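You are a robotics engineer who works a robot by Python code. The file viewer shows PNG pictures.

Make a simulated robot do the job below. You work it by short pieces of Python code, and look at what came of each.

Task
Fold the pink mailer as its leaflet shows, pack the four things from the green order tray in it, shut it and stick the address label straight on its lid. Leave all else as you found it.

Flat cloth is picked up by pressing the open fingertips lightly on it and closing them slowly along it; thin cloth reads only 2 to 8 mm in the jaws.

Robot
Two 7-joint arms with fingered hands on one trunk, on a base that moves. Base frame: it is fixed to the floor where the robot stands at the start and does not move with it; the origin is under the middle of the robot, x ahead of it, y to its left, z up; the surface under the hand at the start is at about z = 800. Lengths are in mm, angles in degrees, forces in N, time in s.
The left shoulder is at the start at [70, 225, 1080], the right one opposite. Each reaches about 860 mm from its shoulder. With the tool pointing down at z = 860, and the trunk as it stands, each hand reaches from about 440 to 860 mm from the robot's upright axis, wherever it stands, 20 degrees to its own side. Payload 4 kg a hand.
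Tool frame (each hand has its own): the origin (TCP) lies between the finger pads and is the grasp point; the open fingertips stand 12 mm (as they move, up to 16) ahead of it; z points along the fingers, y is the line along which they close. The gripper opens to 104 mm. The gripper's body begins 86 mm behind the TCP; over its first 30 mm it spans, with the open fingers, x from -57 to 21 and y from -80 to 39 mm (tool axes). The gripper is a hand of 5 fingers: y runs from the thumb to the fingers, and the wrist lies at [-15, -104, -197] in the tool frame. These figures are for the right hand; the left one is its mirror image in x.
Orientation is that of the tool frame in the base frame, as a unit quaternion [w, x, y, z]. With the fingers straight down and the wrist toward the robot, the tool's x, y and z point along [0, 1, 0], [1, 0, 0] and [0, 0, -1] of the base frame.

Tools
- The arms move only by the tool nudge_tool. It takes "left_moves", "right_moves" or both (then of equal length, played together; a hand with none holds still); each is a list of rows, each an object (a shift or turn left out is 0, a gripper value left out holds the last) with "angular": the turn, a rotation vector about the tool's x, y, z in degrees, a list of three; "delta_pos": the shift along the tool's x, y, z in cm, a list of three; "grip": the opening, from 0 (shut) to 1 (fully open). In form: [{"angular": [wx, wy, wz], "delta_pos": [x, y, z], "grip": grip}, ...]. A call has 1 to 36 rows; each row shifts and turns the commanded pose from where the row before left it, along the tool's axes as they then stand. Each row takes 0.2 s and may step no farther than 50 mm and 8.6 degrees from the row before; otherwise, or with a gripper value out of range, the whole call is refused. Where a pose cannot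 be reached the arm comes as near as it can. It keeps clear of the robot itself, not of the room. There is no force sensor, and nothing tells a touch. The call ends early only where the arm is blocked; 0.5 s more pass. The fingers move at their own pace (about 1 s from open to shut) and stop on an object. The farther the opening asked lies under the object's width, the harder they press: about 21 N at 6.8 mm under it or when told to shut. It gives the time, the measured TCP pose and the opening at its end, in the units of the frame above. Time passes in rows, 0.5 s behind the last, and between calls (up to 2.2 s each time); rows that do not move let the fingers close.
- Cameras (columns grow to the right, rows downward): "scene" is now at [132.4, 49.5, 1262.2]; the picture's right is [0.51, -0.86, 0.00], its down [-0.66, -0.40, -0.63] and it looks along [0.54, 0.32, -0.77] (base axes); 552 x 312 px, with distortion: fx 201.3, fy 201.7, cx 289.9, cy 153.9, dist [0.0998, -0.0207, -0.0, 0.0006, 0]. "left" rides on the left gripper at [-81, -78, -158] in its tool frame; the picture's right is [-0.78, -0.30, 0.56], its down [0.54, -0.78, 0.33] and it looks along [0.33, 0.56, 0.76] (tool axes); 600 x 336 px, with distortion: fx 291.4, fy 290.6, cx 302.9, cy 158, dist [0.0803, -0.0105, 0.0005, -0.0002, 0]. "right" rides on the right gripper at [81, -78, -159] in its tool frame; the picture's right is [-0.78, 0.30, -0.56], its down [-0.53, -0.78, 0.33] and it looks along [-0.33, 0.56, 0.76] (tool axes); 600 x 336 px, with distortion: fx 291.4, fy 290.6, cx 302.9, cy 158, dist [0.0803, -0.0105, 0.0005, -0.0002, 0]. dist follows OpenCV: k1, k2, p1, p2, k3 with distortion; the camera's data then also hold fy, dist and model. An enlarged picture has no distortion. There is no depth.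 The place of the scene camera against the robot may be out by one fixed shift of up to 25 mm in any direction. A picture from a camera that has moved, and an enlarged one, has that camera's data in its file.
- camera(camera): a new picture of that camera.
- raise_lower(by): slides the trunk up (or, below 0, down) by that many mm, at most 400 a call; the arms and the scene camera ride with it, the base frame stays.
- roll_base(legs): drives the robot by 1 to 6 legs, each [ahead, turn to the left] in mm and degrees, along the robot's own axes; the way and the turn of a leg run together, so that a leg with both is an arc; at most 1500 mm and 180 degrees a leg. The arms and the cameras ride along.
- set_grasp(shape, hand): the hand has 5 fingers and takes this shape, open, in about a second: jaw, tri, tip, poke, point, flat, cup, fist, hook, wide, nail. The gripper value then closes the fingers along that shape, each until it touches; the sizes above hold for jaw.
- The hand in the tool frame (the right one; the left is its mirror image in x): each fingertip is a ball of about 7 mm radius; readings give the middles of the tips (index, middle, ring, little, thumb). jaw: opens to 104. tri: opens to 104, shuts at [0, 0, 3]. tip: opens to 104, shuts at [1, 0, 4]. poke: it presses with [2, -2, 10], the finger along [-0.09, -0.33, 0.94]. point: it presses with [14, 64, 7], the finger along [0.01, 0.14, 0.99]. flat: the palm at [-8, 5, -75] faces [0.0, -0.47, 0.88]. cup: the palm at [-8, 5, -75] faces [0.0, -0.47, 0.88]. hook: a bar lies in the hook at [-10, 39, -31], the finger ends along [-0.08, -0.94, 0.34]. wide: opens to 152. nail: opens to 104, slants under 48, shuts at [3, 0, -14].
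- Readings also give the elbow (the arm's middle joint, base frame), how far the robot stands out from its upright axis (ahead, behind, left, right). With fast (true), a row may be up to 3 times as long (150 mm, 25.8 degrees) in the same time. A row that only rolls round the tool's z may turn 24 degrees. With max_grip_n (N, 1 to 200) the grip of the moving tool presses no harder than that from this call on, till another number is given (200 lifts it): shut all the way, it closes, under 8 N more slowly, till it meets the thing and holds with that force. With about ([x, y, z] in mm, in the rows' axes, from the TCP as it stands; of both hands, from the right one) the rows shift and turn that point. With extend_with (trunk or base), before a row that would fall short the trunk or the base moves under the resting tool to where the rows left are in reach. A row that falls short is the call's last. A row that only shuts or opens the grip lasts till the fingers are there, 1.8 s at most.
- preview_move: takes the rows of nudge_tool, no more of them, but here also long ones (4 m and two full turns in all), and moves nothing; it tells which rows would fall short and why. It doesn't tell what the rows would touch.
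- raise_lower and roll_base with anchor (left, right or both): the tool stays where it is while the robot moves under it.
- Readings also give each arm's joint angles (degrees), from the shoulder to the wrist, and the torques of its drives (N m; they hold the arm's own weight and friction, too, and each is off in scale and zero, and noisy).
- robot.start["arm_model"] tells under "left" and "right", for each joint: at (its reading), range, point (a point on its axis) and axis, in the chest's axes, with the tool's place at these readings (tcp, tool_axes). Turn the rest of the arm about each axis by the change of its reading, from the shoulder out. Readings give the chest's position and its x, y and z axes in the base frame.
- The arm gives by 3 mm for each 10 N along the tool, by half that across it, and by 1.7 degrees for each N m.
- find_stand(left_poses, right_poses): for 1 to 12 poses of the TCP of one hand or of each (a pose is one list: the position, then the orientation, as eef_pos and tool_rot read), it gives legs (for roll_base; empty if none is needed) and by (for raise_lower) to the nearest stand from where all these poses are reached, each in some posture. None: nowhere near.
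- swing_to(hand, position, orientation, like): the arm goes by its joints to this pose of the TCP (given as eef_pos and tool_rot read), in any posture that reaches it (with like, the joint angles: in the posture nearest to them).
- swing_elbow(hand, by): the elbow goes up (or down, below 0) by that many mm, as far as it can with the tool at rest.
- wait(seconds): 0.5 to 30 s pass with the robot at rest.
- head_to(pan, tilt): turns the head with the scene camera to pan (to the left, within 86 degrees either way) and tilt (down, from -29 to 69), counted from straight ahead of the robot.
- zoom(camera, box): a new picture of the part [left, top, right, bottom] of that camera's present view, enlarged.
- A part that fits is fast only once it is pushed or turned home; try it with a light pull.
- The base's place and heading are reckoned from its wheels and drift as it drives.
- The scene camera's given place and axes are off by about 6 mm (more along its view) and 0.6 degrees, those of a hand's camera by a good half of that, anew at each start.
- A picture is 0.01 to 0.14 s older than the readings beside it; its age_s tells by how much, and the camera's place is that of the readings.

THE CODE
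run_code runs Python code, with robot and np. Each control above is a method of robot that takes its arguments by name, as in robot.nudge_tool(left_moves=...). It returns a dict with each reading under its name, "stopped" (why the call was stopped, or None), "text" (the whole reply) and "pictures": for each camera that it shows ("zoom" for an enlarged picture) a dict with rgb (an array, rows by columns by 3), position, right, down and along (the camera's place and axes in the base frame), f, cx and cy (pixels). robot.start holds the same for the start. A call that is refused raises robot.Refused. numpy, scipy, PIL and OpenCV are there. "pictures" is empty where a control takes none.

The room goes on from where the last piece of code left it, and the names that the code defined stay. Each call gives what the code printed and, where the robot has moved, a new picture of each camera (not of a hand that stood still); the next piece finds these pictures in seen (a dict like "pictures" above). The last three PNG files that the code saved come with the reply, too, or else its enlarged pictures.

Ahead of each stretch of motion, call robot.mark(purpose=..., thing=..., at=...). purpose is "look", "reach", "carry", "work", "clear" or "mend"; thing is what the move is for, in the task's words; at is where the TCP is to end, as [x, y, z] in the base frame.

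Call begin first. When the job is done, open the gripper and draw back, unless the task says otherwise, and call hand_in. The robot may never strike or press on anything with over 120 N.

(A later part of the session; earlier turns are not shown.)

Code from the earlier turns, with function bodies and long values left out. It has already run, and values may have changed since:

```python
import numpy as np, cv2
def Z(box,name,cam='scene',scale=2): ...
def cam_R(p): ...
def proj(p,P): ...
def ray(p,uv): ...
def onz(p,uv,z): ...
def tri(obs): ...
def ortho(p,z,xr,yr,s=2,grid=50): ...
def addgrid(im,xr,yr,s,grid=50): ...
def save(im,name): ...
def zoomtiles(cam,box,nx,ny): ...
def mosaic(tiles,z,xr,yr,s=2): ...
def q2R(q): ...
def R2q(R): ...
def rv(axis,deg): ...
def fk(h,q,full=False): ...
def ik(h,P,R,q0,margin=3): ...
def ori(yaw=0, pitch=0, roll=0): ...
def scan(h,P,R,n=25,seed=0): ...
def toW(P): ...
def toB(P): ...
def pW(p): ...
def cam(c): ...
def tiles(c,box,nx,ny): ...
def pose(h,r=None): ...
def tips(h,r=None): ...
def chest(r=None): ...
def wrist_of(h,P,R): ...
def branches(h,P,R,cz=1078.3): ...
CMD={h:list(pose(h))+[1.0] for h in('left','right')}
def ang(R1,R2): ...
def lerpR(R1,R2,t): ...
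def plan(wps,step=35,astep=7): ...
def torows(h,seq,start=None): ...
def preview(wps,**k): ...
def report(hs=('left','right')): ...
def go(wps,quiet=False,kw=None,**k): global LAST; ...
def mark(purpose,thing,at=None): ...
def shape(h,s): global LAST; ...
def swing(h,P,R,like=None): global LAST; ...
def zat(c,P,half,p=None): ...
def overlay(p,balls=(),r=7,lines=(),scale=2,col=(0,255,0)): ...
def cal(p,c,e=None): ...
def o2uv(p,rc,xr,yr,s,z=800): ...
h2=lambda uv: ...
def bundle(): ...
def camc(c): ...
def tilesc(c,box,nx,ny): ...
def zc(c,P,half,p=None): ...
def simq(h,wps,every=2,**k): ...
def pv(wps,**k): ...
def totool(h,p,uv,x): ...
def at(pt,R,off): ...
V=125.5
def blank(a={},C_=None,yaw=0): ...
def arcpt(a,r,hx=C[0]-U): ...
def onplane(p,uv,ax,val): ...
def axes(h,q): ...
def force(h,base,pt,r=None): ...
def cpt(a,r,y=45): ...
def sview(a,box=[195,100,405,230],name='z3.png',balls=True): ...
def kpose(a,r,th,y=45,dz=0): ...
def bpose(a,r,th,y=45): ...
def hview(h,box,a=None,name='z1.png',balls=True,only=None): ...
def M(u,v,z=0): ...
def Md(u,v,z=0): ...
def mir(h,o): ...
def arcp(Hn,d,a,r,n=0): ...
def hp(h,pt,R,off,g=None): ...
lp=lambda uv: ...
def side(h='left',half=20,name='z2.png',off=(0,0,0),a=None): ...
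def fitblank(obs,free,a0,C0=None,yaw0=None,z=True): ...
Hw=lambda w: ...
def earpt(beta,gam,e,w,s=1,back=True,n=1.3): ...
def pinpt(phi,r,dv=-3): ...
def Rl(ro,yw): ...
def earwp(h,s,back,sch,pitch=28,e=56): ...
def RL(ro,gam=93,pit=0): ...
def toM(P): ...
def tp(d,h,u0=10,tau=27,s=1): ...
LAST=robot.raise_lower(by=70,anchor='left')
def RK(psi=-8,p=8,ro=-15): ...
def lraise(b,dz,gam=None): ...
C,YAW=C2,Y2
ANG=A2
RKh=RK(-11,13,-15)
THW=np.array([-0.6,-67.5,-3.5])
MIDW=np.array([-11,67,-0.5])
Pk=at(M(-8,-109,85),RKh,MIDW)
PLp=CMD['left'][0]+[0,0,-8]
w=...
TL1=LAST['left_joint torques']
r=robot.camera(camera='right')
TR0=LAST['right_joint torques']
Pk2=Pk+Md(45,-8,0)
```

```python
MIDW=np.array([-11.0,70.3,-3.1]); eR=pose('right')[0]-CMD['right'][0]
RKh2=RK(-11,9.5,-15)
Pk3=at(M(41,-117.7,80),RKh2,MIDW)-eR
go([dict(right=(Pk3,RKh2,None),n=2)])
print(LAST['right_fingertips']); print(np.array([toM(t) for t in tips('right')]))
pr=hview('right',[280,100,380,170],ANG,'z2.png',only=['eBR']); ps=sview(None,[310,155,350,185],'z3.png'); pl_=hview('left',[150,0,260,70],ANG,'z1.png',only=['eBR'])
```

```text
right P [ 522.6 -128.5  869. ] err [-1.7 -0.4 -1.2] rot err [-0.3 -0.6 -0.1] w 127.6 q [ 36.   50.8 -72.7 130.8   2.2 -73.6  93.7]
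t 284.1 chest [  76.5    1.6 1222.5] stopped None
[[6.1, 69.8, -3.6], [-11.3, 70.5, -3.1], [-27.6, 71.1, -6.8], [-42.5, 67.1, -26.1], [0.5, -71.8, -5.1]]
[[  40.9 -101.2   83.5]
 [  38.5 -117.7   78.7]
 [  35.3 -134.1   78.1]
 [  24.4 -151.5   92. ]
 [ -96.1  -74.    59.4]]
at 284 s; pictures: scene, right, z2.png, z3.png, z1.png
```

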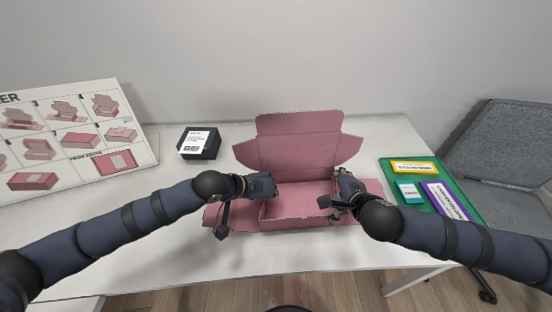

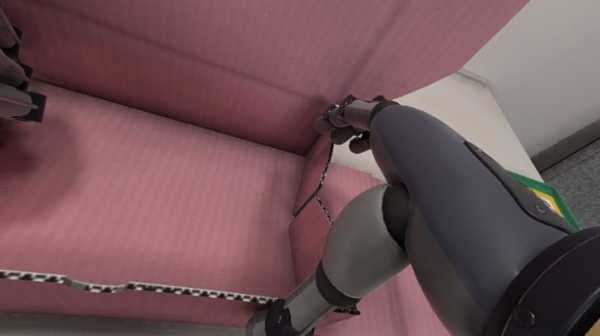

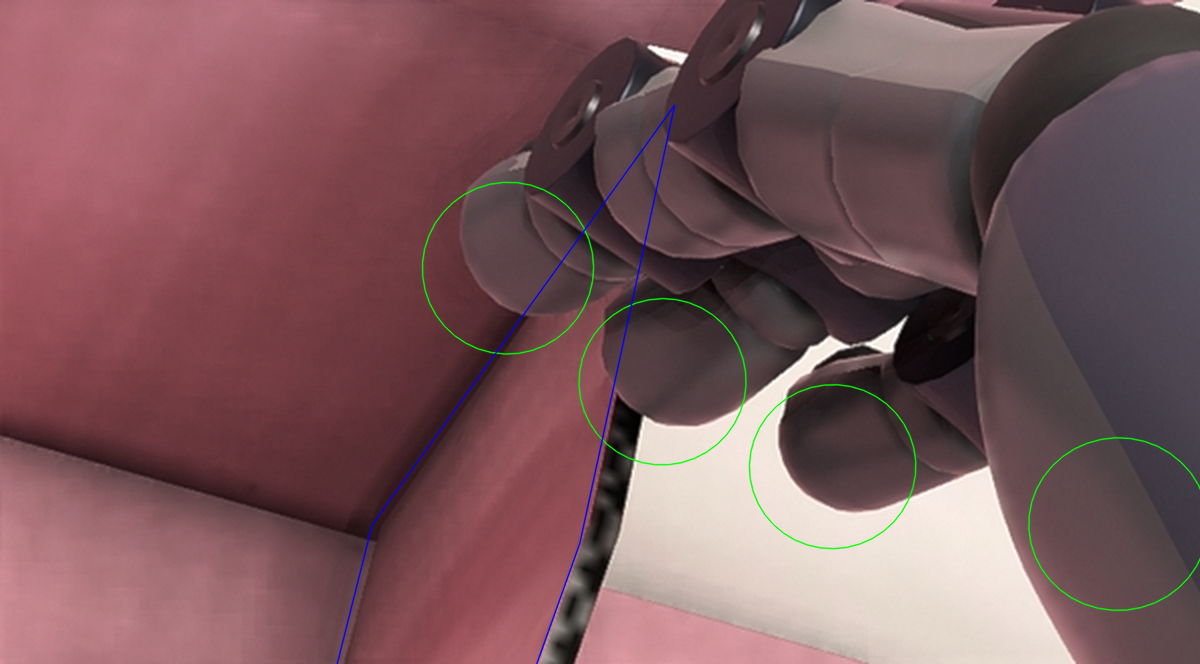

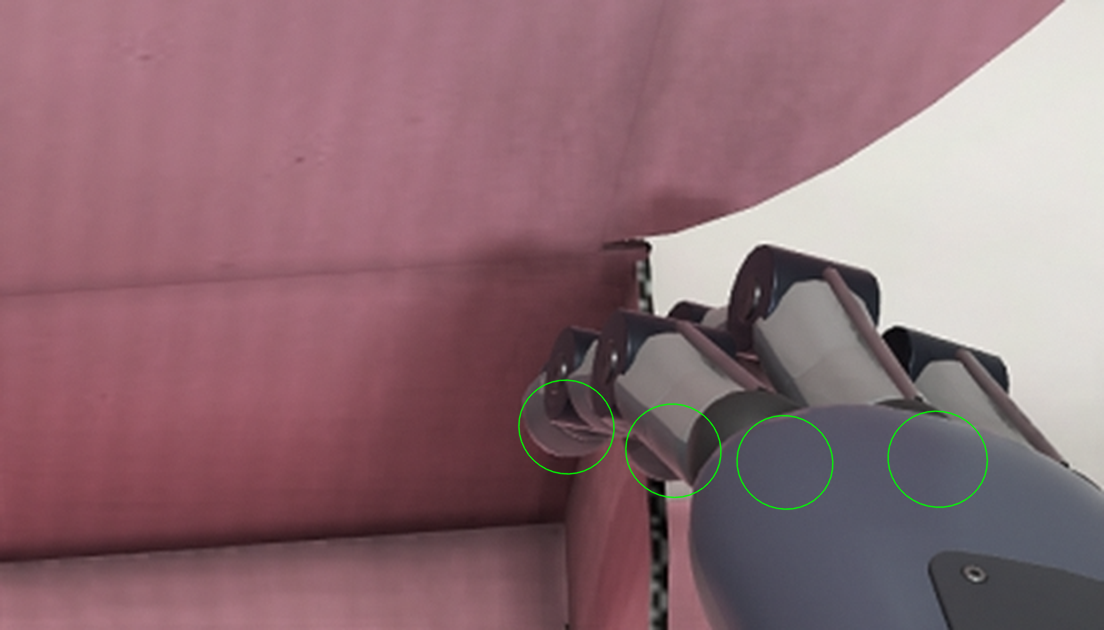

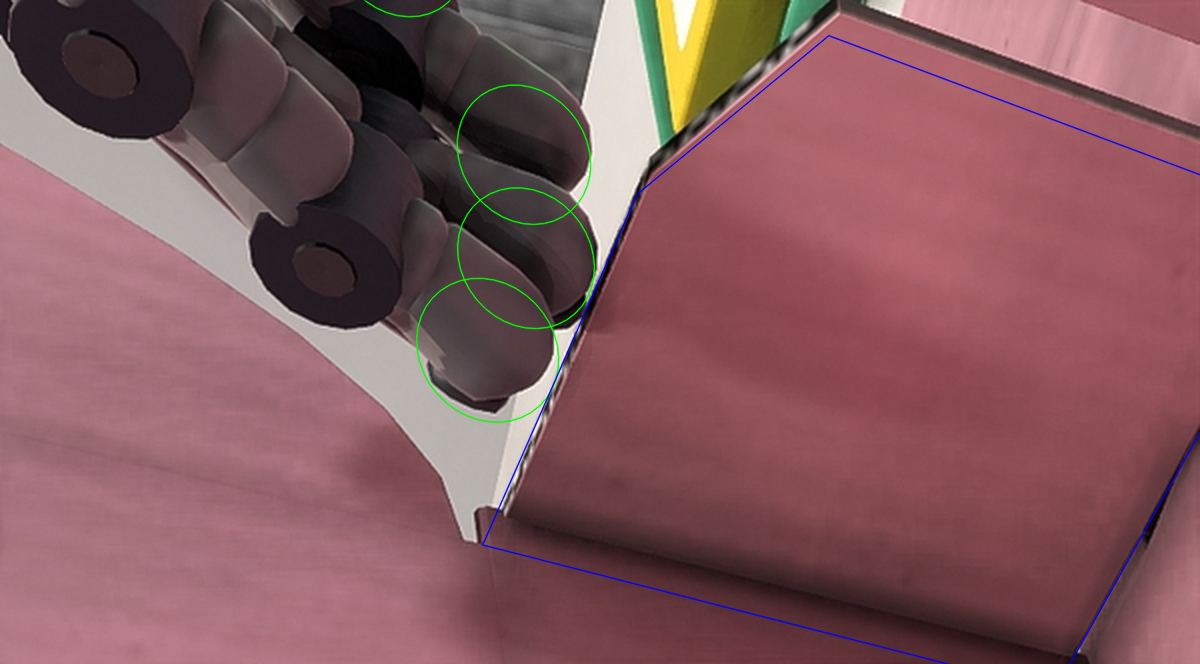

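```python
TR0=LAST['right_joint torques']
mark('work','pink mailer: hold front and back walls up',Pk3+Md(3,1,-9))
go([dict(right=(Pk3+Md(3,0.6,0),None,None),n=1),dict(right=(Pk3+Md(3,0.6,-9),None,None),n=3)])
print(LAST['right_fingertips']); print(np.array([toM(t) for t in tips('right')]))
print(force('right',TR0,tips('right')[1]))
pr=hview('right',[280,100,380,170],ANG,'z2.png',only=['eBR']); ps=sview(ANG,[200,100,400,250],'z3.png'); pl_=hview('left',[150,0,260,70],ANG,'z1.png',only=['eBR'])
```

```text
right P [ 526.  -129.2  865.2] err [-1.2 -2.   4. ] rot err [-0.4 -1.7 -0.2] w 128.3 q [ 36.3  50.6 -74.1 129.9   0.1 -72.8  94.8]
t 285.2 chest [  75.8    0.1 1220.4] stopped None
[[6.1, 69.8, -3.6], [-9.6, 72.7, -4.0], [-27.6, 71.1, -6.8], [-42.5, 67.1, -26.1], [-0.3, -72.0, -5.1]]
[[  43.9 -102.2   81. ]
 [  43.8 -117.9   77.9]
 [  38.3 -135.2   75.7]
 [  27.2 -152.5   89.4]
 [ -92.9  -75.7   53.9]]
(array([ 3.9,  0.6, -8.1]), array([ 0.3, -0.1, -0.4, -0. , -0. , -0. ,  0. ]))
at 285 s; pictures: scene, right, z2.png, z3.png, z1.png
```

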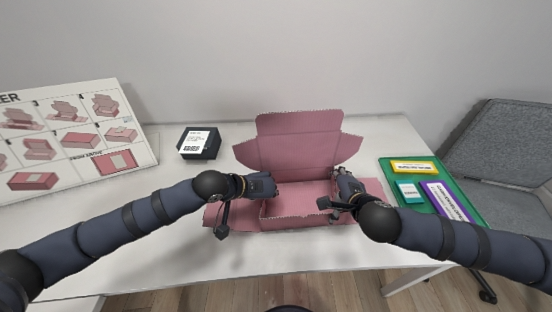

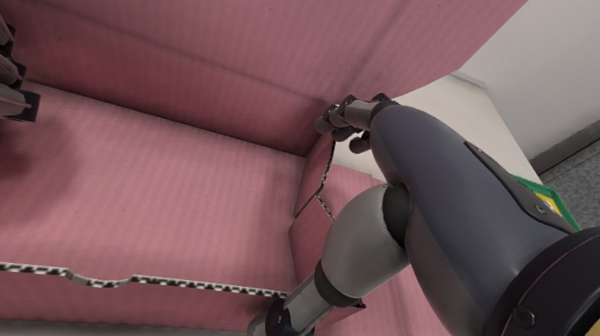

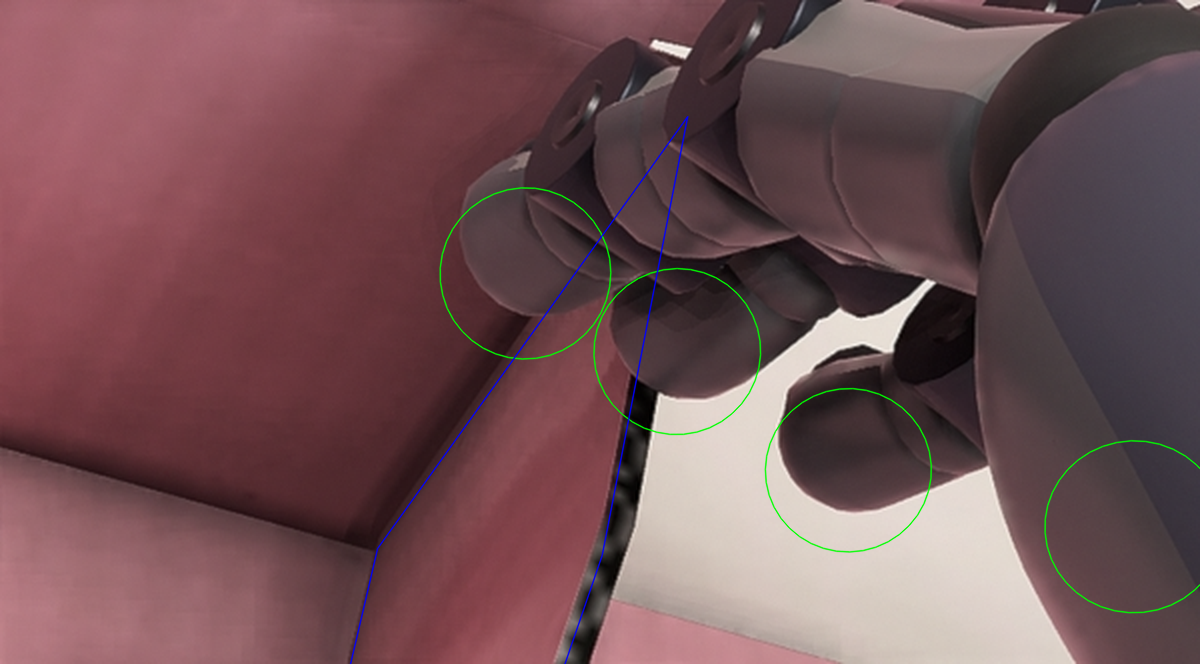

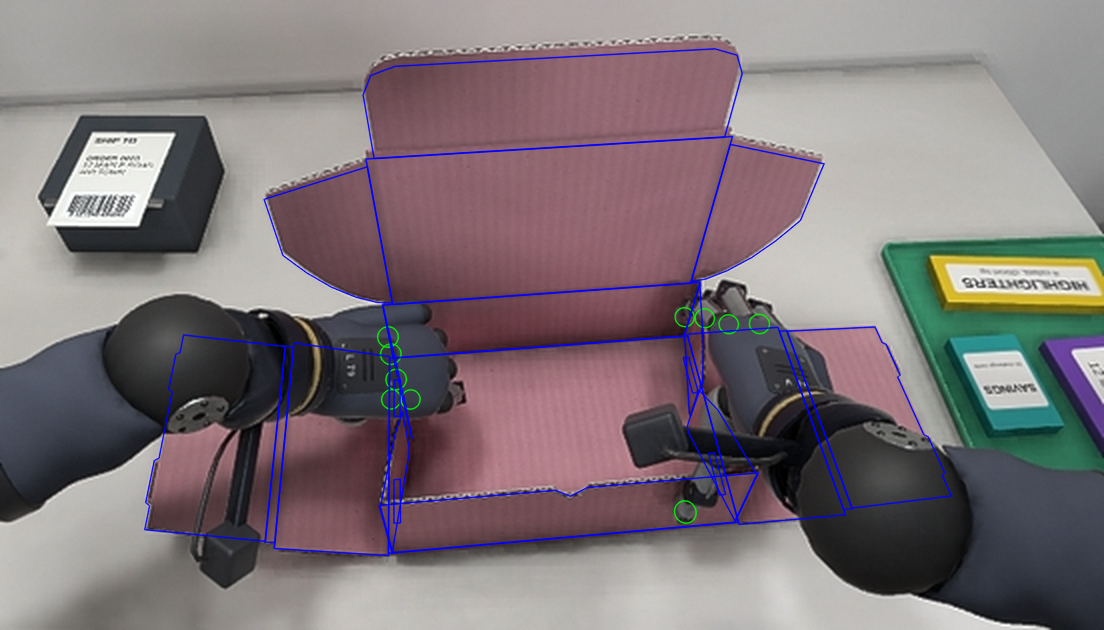

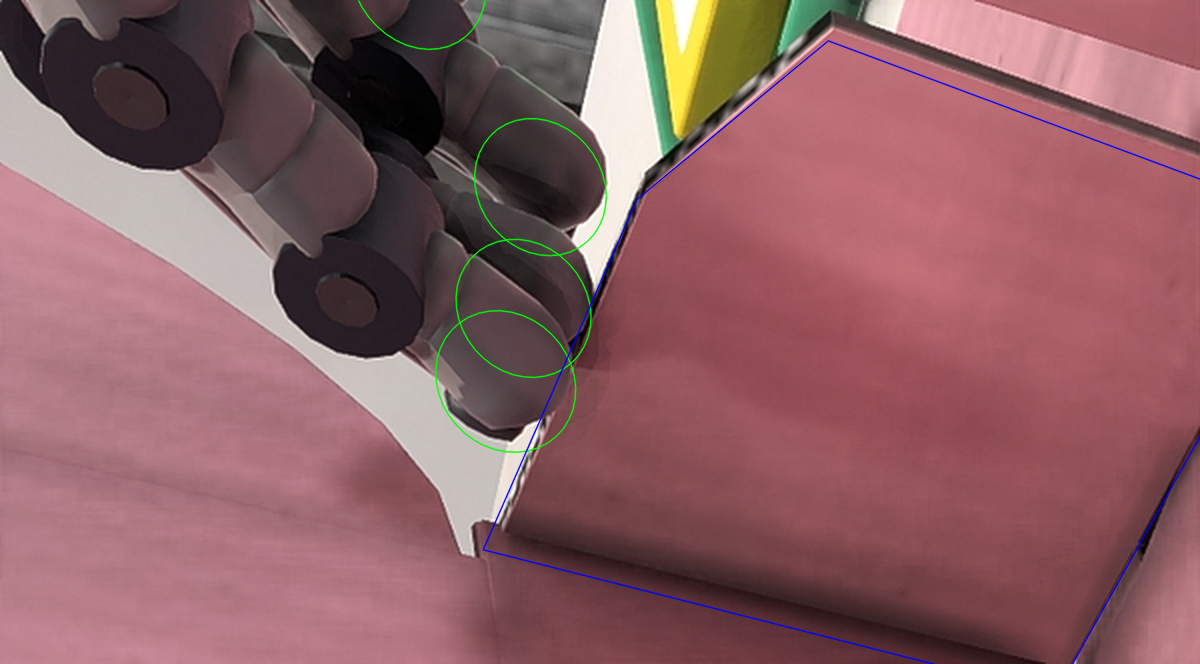

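```python
go([dict(right=(CMD['right'][0]+Md(-3,0.8,-6),None,None),n=3)])
print(LAST['right_fingertips']); print(np.array([toM(t) for t in tips('right')]))
print(force('right',TR0,tips('right')[1]))
pr=hview('right',[150,80,450,336],ANG,'z2.png'); pl_=hview('left',[150,0,260,70],ANG,'z1.png',only=['eBR'])
print(np.array([toM(t) for t in tips('left')]), toM(pose('left')[0]))
```

```text
right P [ 523.7 -127.   862. ] err [-0.4 -0.3  6.8] rot err [-0.6 -3.  -0.2] w 128.5 q [ 35.2  50.4 -74.5 129.8  -2.6 -72.7  95.5]
t 286.3 chest [  75.7    0.2 1220.4] stopped None
[[6.1, 69.8, -3.6], [-11.2, 76.4, -4.3], [-27.6, 71.1, -6.8], [-42.5, 67.1, -26.1], [-0.3, -70.9, -5.1]]
[[  41.5  -99.6   79.3]
 [  44.6 -117.8   76.9]
 [  36.  -132.7   74. ]
 [  24.6 -149.9   87.6]
 [ -93.7  -73.6   49.4]]
(array([  0.4,  -0.4, -12.1]), array([ 0.4, -0.3, -0.4, -0. , -0. , -0. ,  0.1]))
[[ 15.5 105.3  42. ]
 [  4.6 111.3  88. ]
 [ 16.5 113.6 101.8]
 [ 24.7 114.7 110.9]
 [ 15.6 119.4  44. ]] [ 25.  108.2  31.6]
at 286 s; pictures: scene, right, z2.png, z1.png
```

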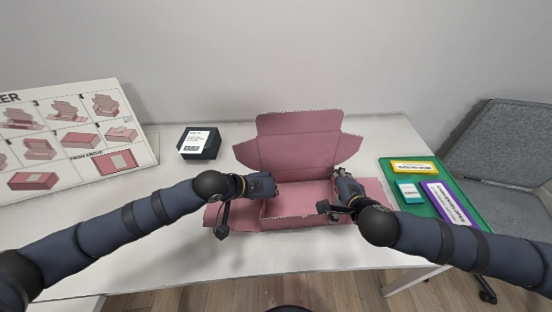

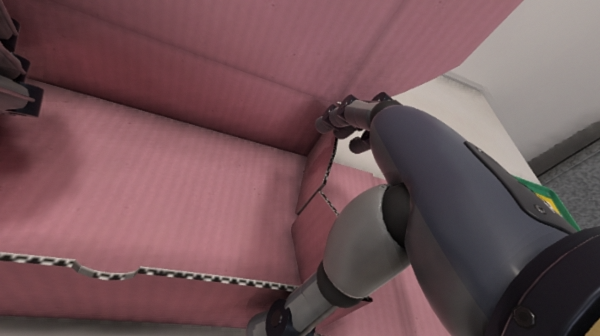

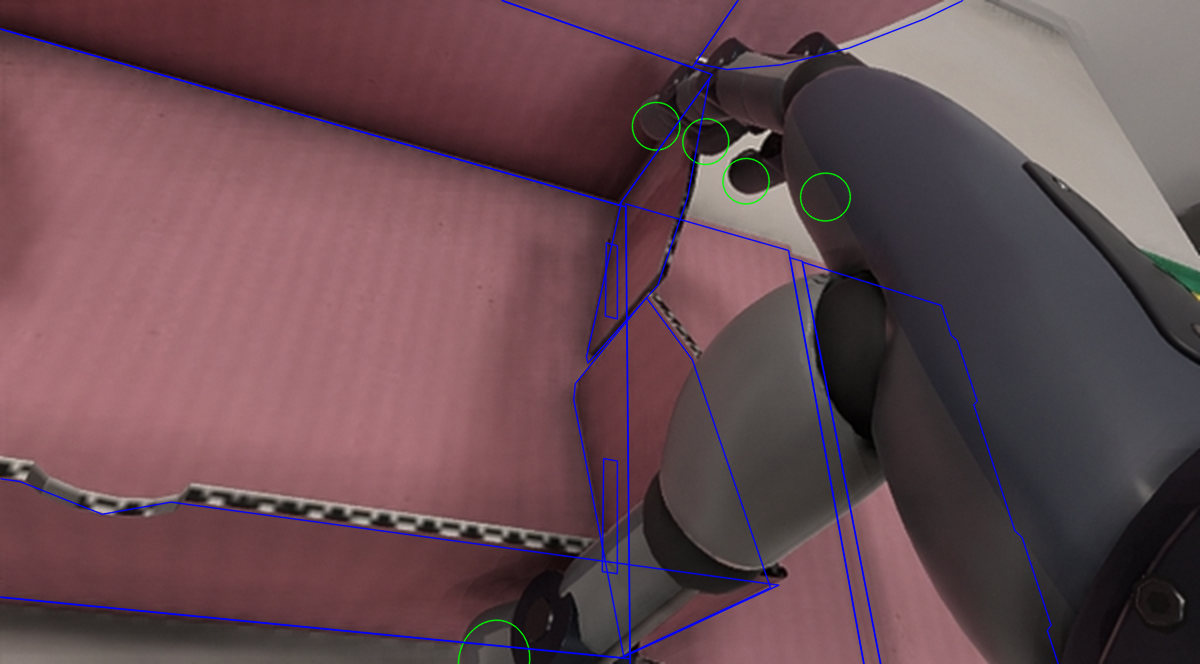

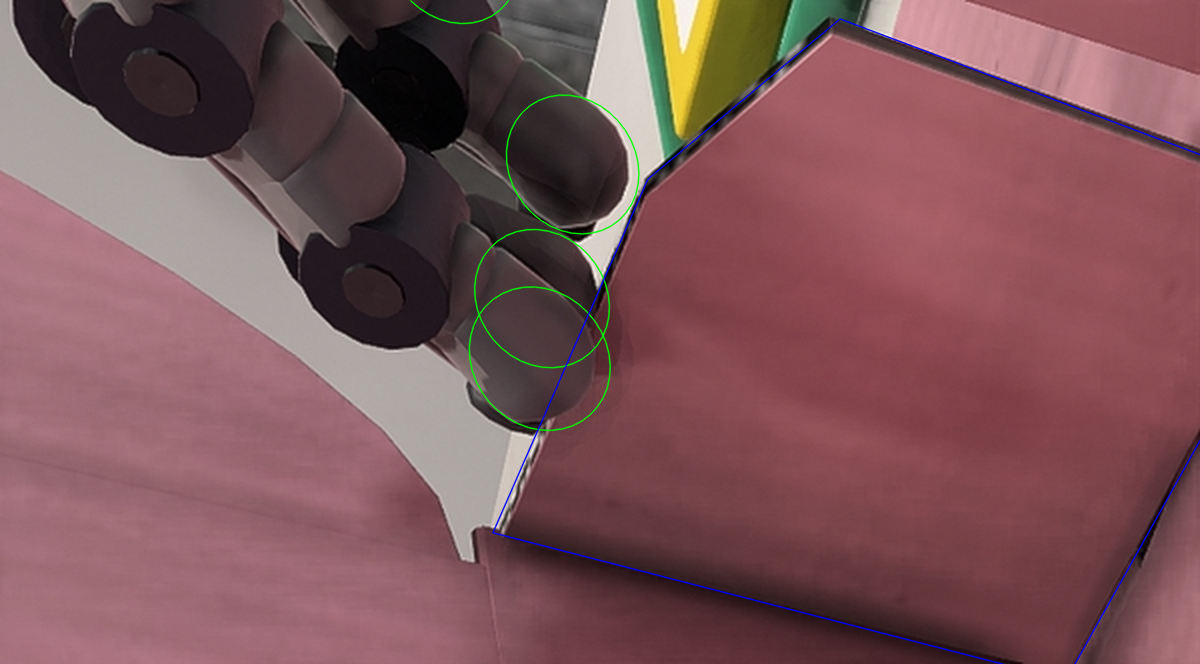

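```python
P0=pose('left')[0]; R0=CMD['left'][1]
RF=lambda p: ori(-90+YAW,p)
w=[dict(left=(P0+[0,0,1],R0,0.0),n=2),dict(left=(P0+[0,0,3],R0,0.3),n=2),dict(left=(P0-R0[:,2]*30+[0,0,10],RL(22),0.38),step=20),
   dict(left=(M(-5,135,110),RL(14,pit=10),0.45)),dict(left=(M(-15,225,130),RL(5,pit=28),0.6)),dict(left=(M(-15,305,112),RF(45),0.7))]
simq('left',w,every=3)
mark('clear','pink mailer: left back ear',w[-1]['left'][0])
go(w)
mark('reach','pink mailer: left side flap',M(-15,310,40))
shape('left','jaw')
print(np.array([toM(t) for t in tips('right')]))
pr=hview('right',[0,0,600,336],ANG,'z2.png'); ps=sview(ANG,[120,90,420,260],'z3.png'); pl_=hview('left',[0,0,600,336],ANG,'z1.png')
```

```text
0 [557.   74.4 829.2] [ 35.3  41.8 -62.4 112.   44.4 -47.3 -32.5] e0 elb [ 302.   431.7 1015.5]
3 [556.3  73.5 837. ] [ 35.8  41.9 -62.1 113.1  44.6 -48.4 -31.9] e0 elb [ 303.7  432.3 1017.4]
6 [533.4  84.9 891.6] [ 39.7  47.5 -57.5 117.9  64.7 -52.4 -34.9] e0 elb [ 304.1  457.  1046.5]
9 [512.2 156.7 925.7] [ 27.2  60.7 -40.6 112.2 109.8 -50.4 -68.1] e0 elb [ 238.1  506.3 1073.7]
12 [501.6 239.5 920.4] [ 11.8  61.5 -25.4  94.1 139.8 -67.5 -95.5] e0 elb [ 197.1  511.1 1063.1]
13 [499.3 266.  914.4] [  10.4   59.7  -23.4   86.1  145.1  -75.5 -100.3] e0 elb [ 194.9  505.9 1053.4]
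left P [495.9 267.4 913.8] err [-3.3  1.4 -0.6] rot err [-0.4 -0.4  0.1] w 73.5 q [  11.7   62.8  -28.7   86.5  149.7  -73.7 -104.3]
t 289.6 chest [  76.5    0.2 1222.1] stopped None
left jaw [[-6.3, 57.4, 2.7], [10.5, 54.0, 3.4], [28.1, 51.6, 2.0], [42.8, 46.4, -13.8], [0.5, -58.4, 0.9]] 94.3
[[  45.3 -102.2   82.5]
 [  44.5 -119.6   79.3]
 [  39.9 -135.2   77.3]
 [  28.3 -152.4   90.8]
 [ -89.5  -76.2   51.1]]
at 293 s; pictures: scene, right, left, z2.png, z3.png, z1.png
```

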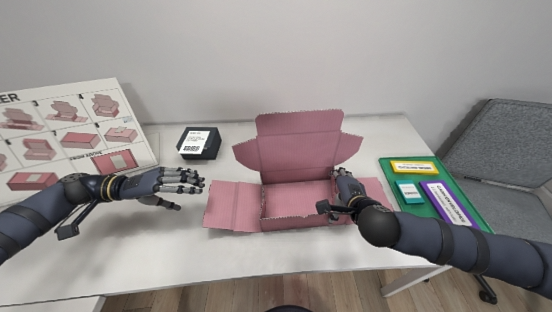

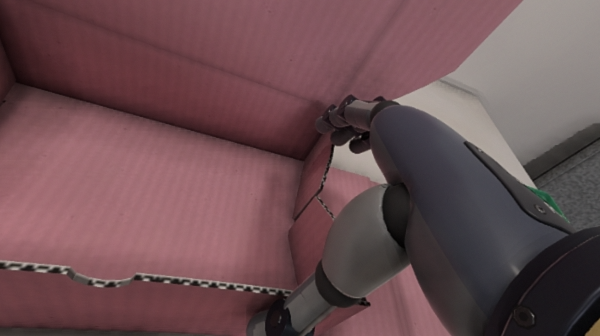

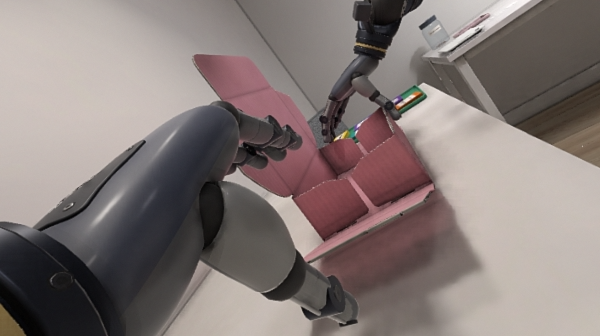

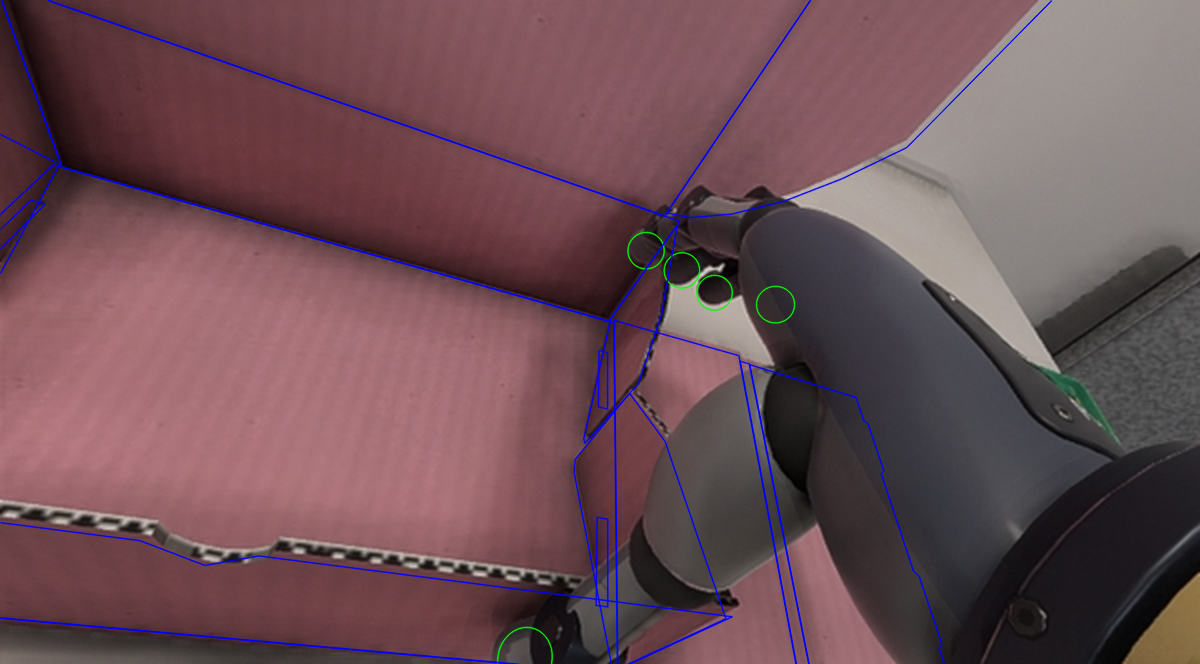

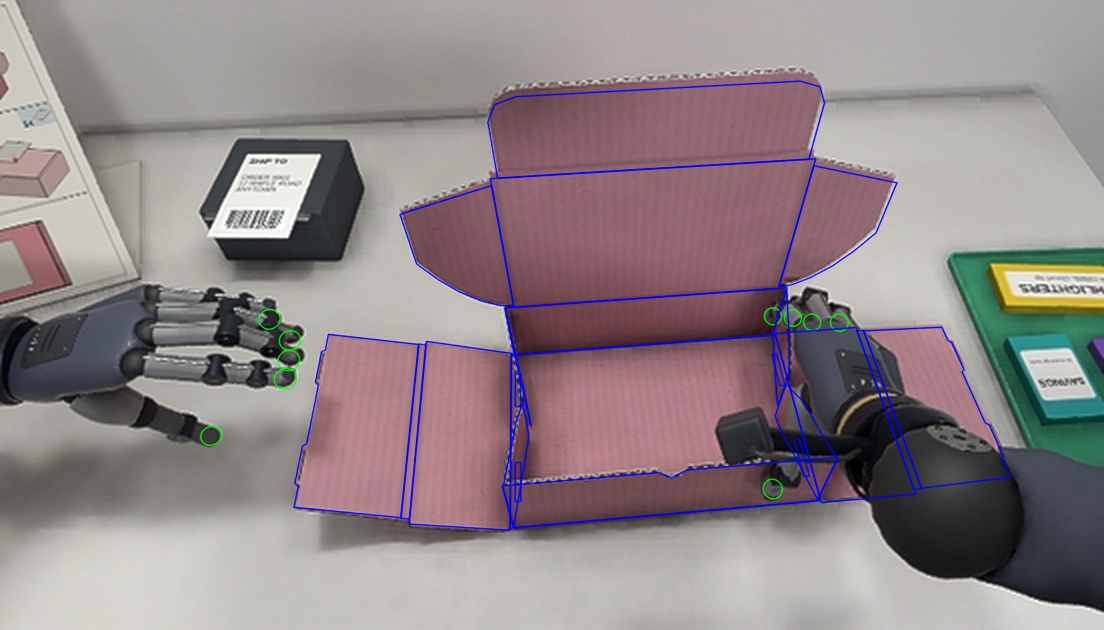

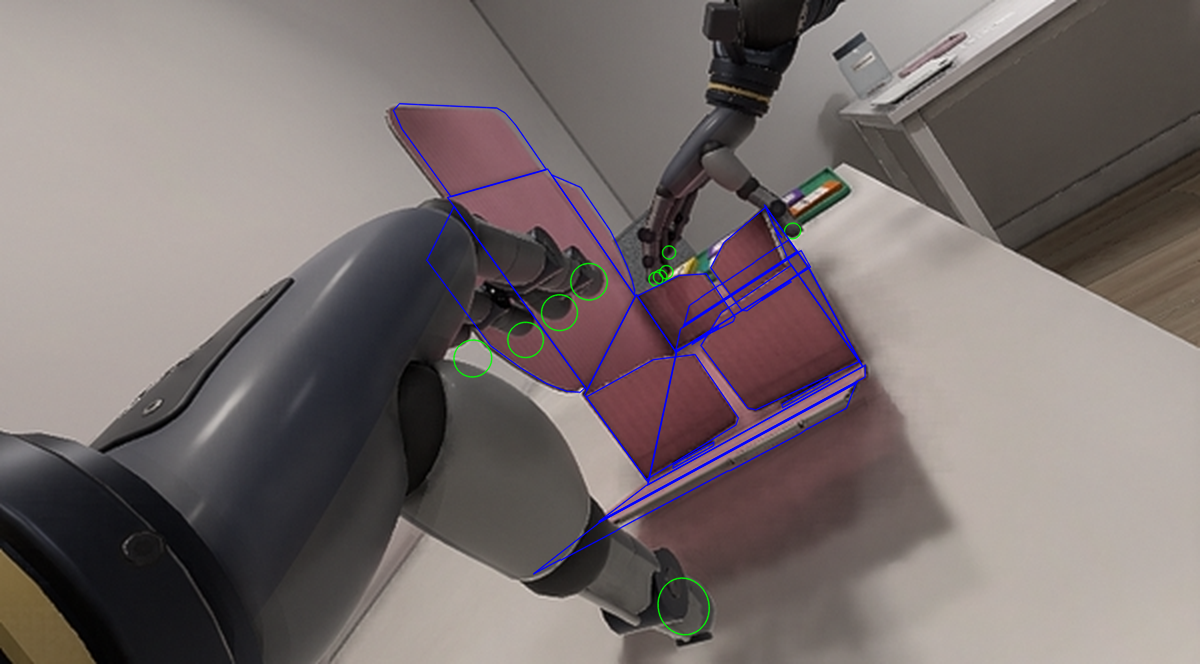

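```python
report(); print(LAST['right_fingertips']); print(force('right',TR0,tips('right')[1]))
pr=hview('right',[280,100,380,170],None,'z2.png'); pl_=hview('left',[270,110,450,270],ANG,'z1.png',only=['eBL','eFL','lid','base','eBR','F'],balls=False); ps=sview(ANG,[230,120,360,245],'z3.png',balls=False)
```

```text
left P [496.7 266.2 913.3] err [-2.6  0.1 -1.1] rot err [-0.3 -0.3  0.2] w 94.3 q [  11.7   62.8  -28.7   86.6  149.7  -73.4 -104. ]
right P [ 528.  -129.2  864.5] err [ 3.8 -2.5  9.3] rot err [-0.7 -3.6 -0.2] w 128.1 q [ 35.2  50.5 -74.5 129.9  -3.4 -72.6  95.5]
t 290.5 chest [  76.5   -0.  1222. ] stopped None
[[6.1, 69.8, -3.6], [-11.4, 72.3, -4.3], [-27.6, 71.1, -6.8], [-42.5, 67.1, -26.1], [-0.3, -70.9, -5.1]]
(array([ -2.1,   0.8, -15.5]), array([ 0.9, -0.6, -0.3,  0. ,  0.1, -0.1, -0. ]))
at 296 s; pictures: z2.png, z1.png, z3.png
```

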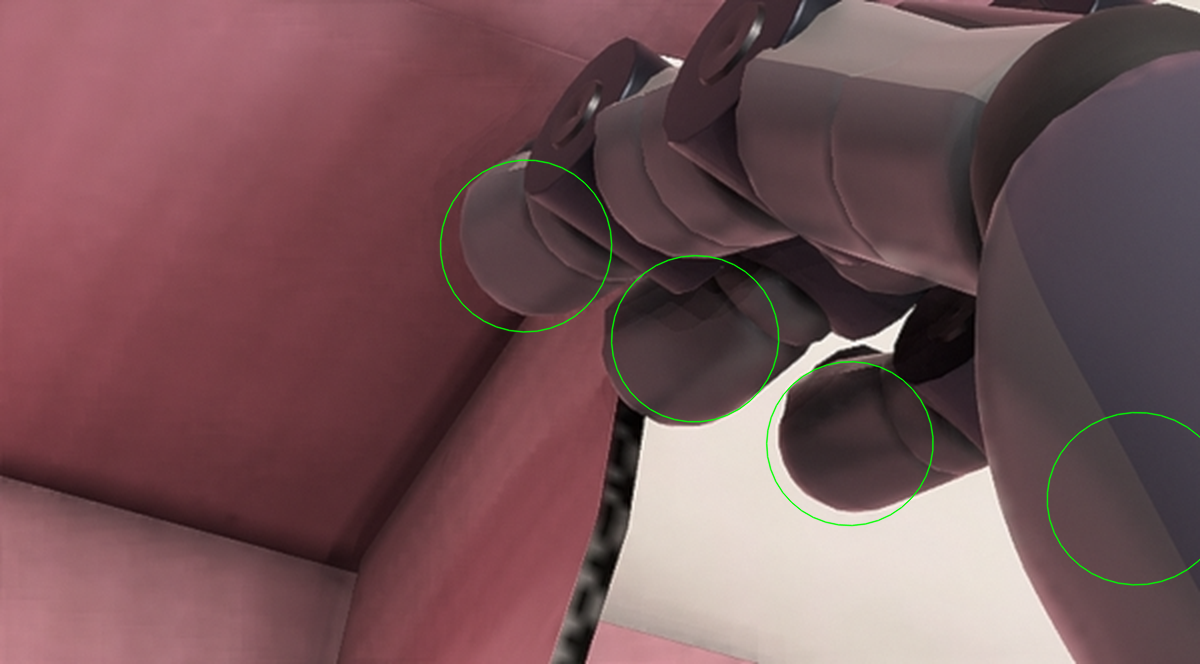

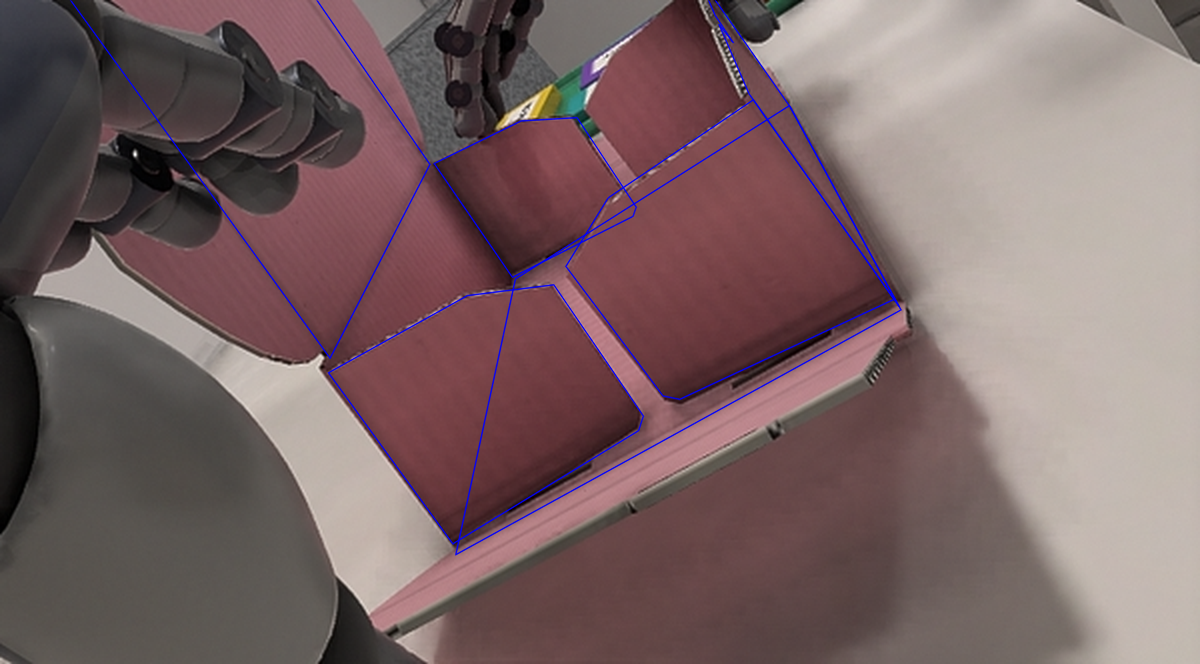

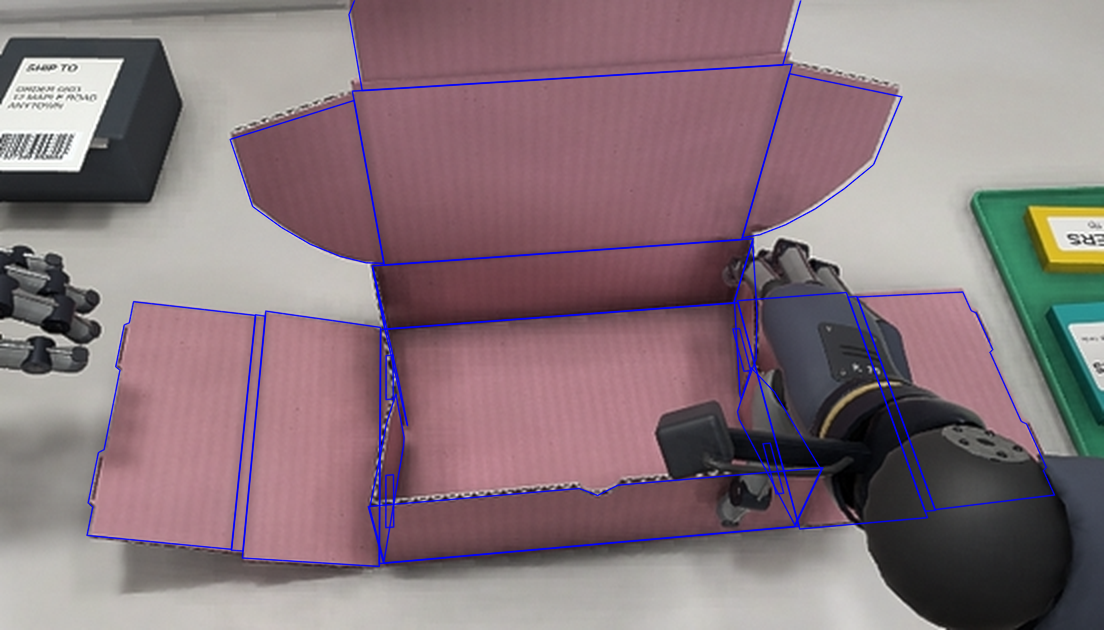

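```python
CMD['left'][0]=CMD['left'][0]+[-2.6,0,-0.5]
def lp(d,h,u=-15,s=1): return M(u,s*(V+d),h)
FT=np.array([0,22,3.5])
w=[dict(left=hp('left',lp(182,100),RF(45),FT,0.5),right=(CMD['right'][0]+Md(1.5,1,2),None,0.875),n=2),
   dict(left=hp('left',lp(178,68),RF(45),FT,0.29),right=(CMD['right'][0]+Md(2.7,1.9,4.5),None,0.91),n=3)]
go(w)
print(LAST['left_fingertips']); print(np.array([toM(t) for t in tips('left')])-[0,V,0])
print(LAST['right_fingertips']); print(np.array([toM(t) for t in tips('right')])); print(force('right',TR0,tips('right')[1]))
ANG.update(B=88,F=88)
pr=hview('right',[0,0,600,336],ANG,'z2.png'); pl_=hview('left',[150,40,520,320],ANG,'z1.png'); ps=sview(ANG,[130,120,370,255],'z3.png')
```

```text
left P [496.6 283.4 856.5] err [-1.2  0.9 -0.8] rot err [-0.3 -0.3  0.2] w 32.0 q [  11.4   55.5  -27.6   75.   144.2  -80.3 -108.8]
right P [ 526.9 -123.5  863.3] err [0.2 1.  3.6] rot err [-0.6 -1.9 -0.1] w 143.0 q [ 35.7  49.8 -74.2 129.4  -0.9 -72.8  94.8]
t 299.7 chest [  76.8   -0.  1222.5] stopped None
[[-5.2, 22.2, 3.6], [11.0, 22.7, 5.0], [27.2, 22.3, 1.1], [41.9, 25.6, -12.2], [0.3, -23.9, 3.1]]
[[-21.3 178.9  67.3]
 [ -5.1 177.6  66.8]
 [ 11.1 180.7  69.3]
 [ 25.7 187.9  81. ]
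 [-15.8 211.7  34.9]]
[[5.9, 73.6, -7.6], [-11.1, 72.7, -6.6], [-28.0, 75.1, -9.5], [-43.2, 70.5, -28.8], [1.3, -80.3, -12.6]]
[[  47.9  -98.3   83.8]
 [  44.3 -114.    78.4]
 [  42.9 -131.3   77.3]
 [  31.2 -148.7   90.9]
 [-100.9  -68.5   57.7]]
(array([ 2.7,  0. , -6.8]), array([ 0.7, -0.4, -0.1,  0. ,  0.1, -0.1, -0. ]))
at 300 s; pictures: scene, right, left, z2.png, z1.png, z3.png
```

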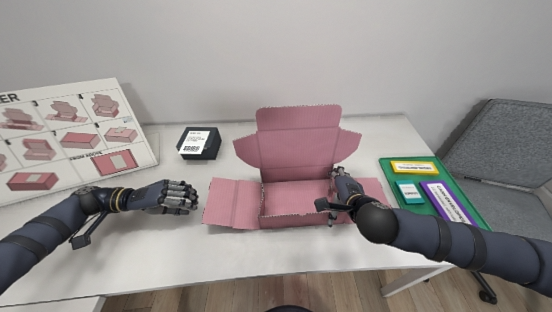

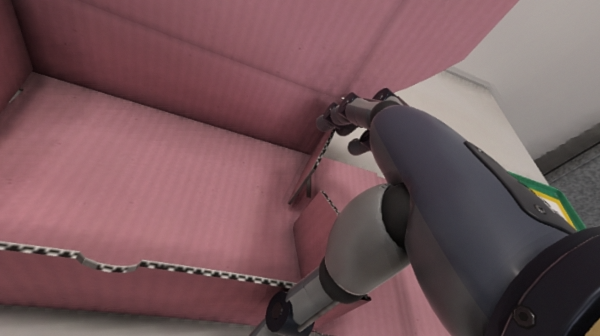

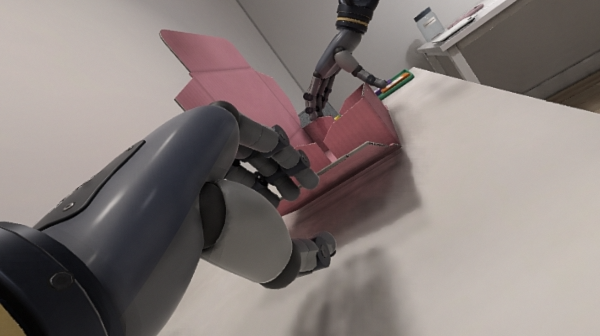

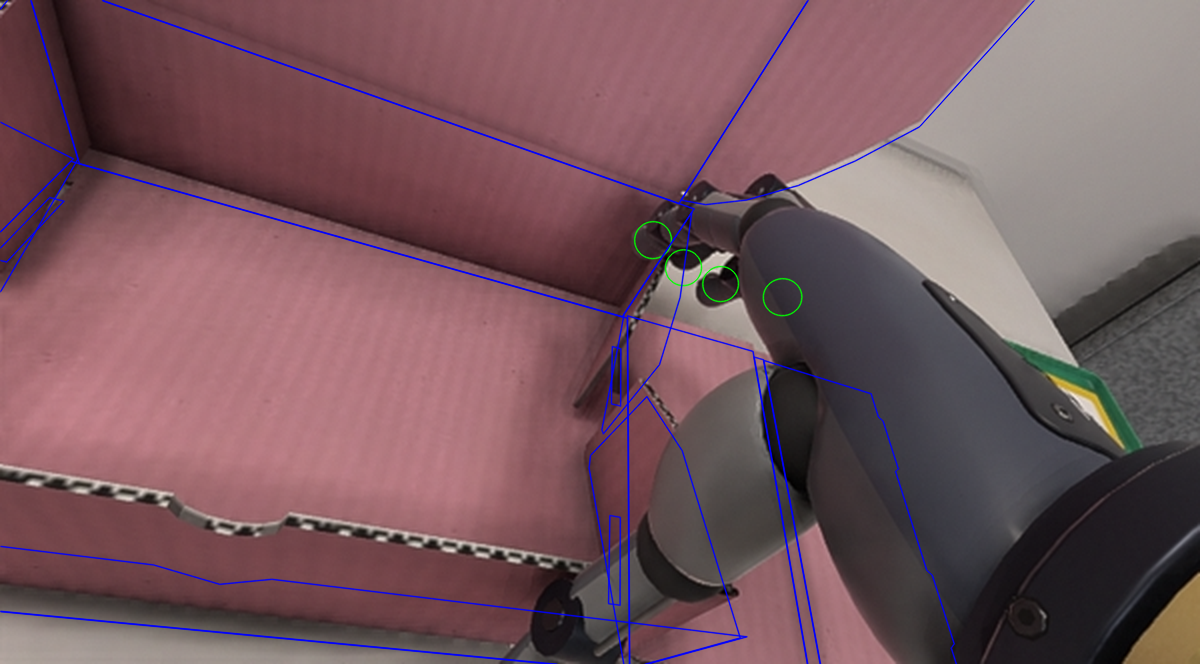

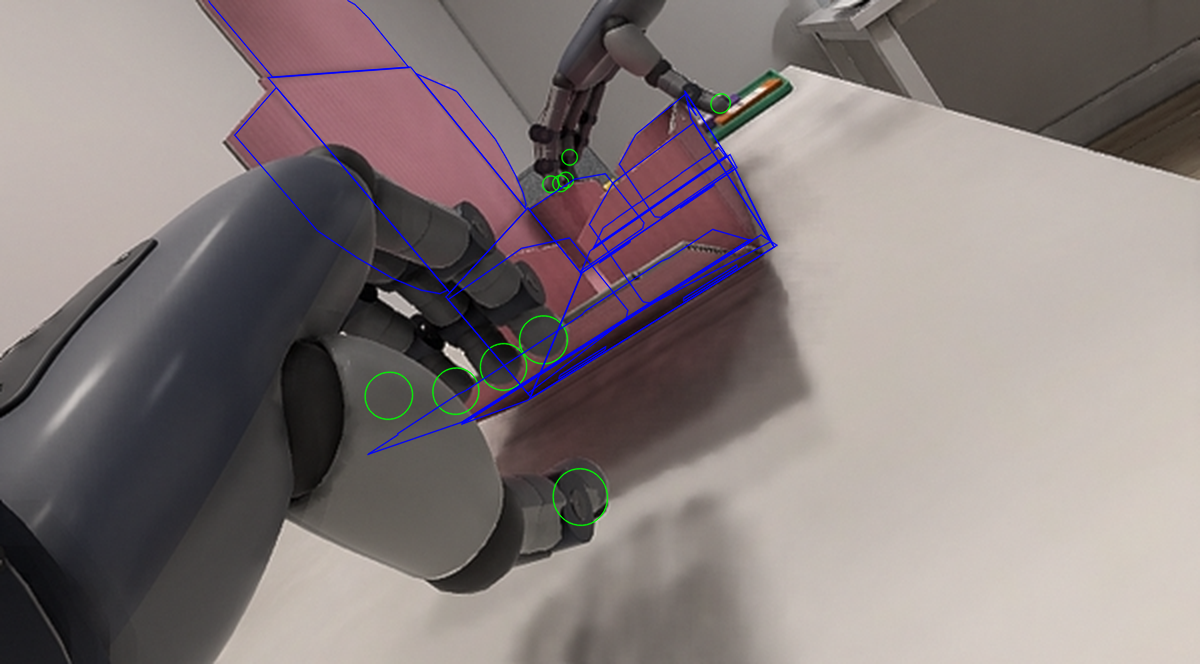

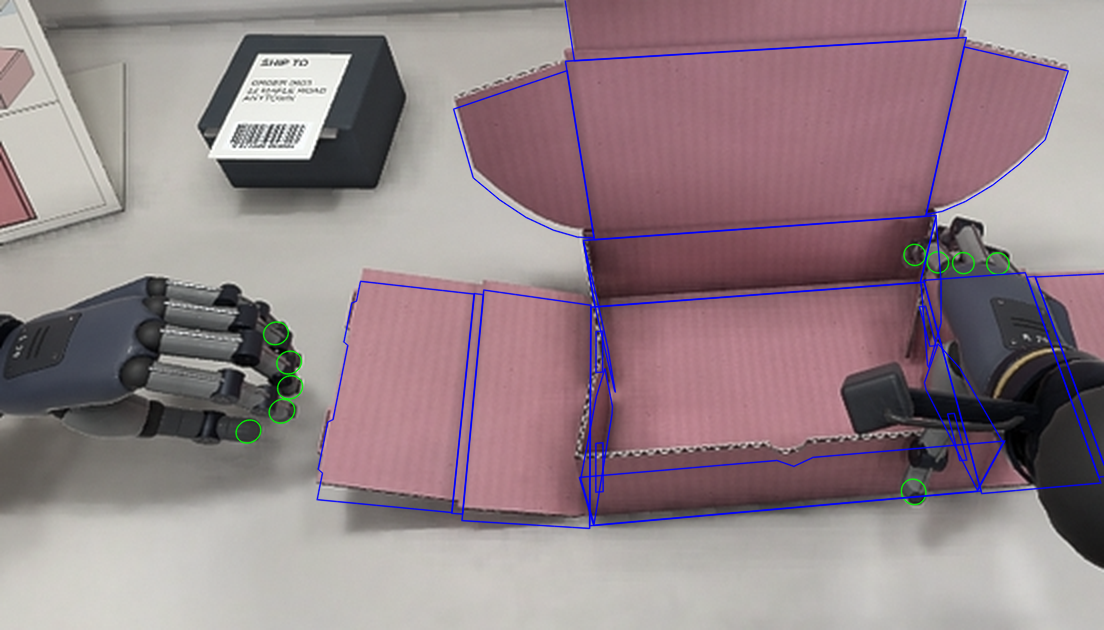

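```python
pr=hview('right',[0,0,600,336],None,'z2.png',balls=False); pl_=hview('left',[260,60,440,220],None,'z1.png',balls=False); ps=sview(None,[230,120,360,245],'z3.png',balls=False)
```

```text
at 300 s; pictures: z2.png, z1.png, z3.png
```

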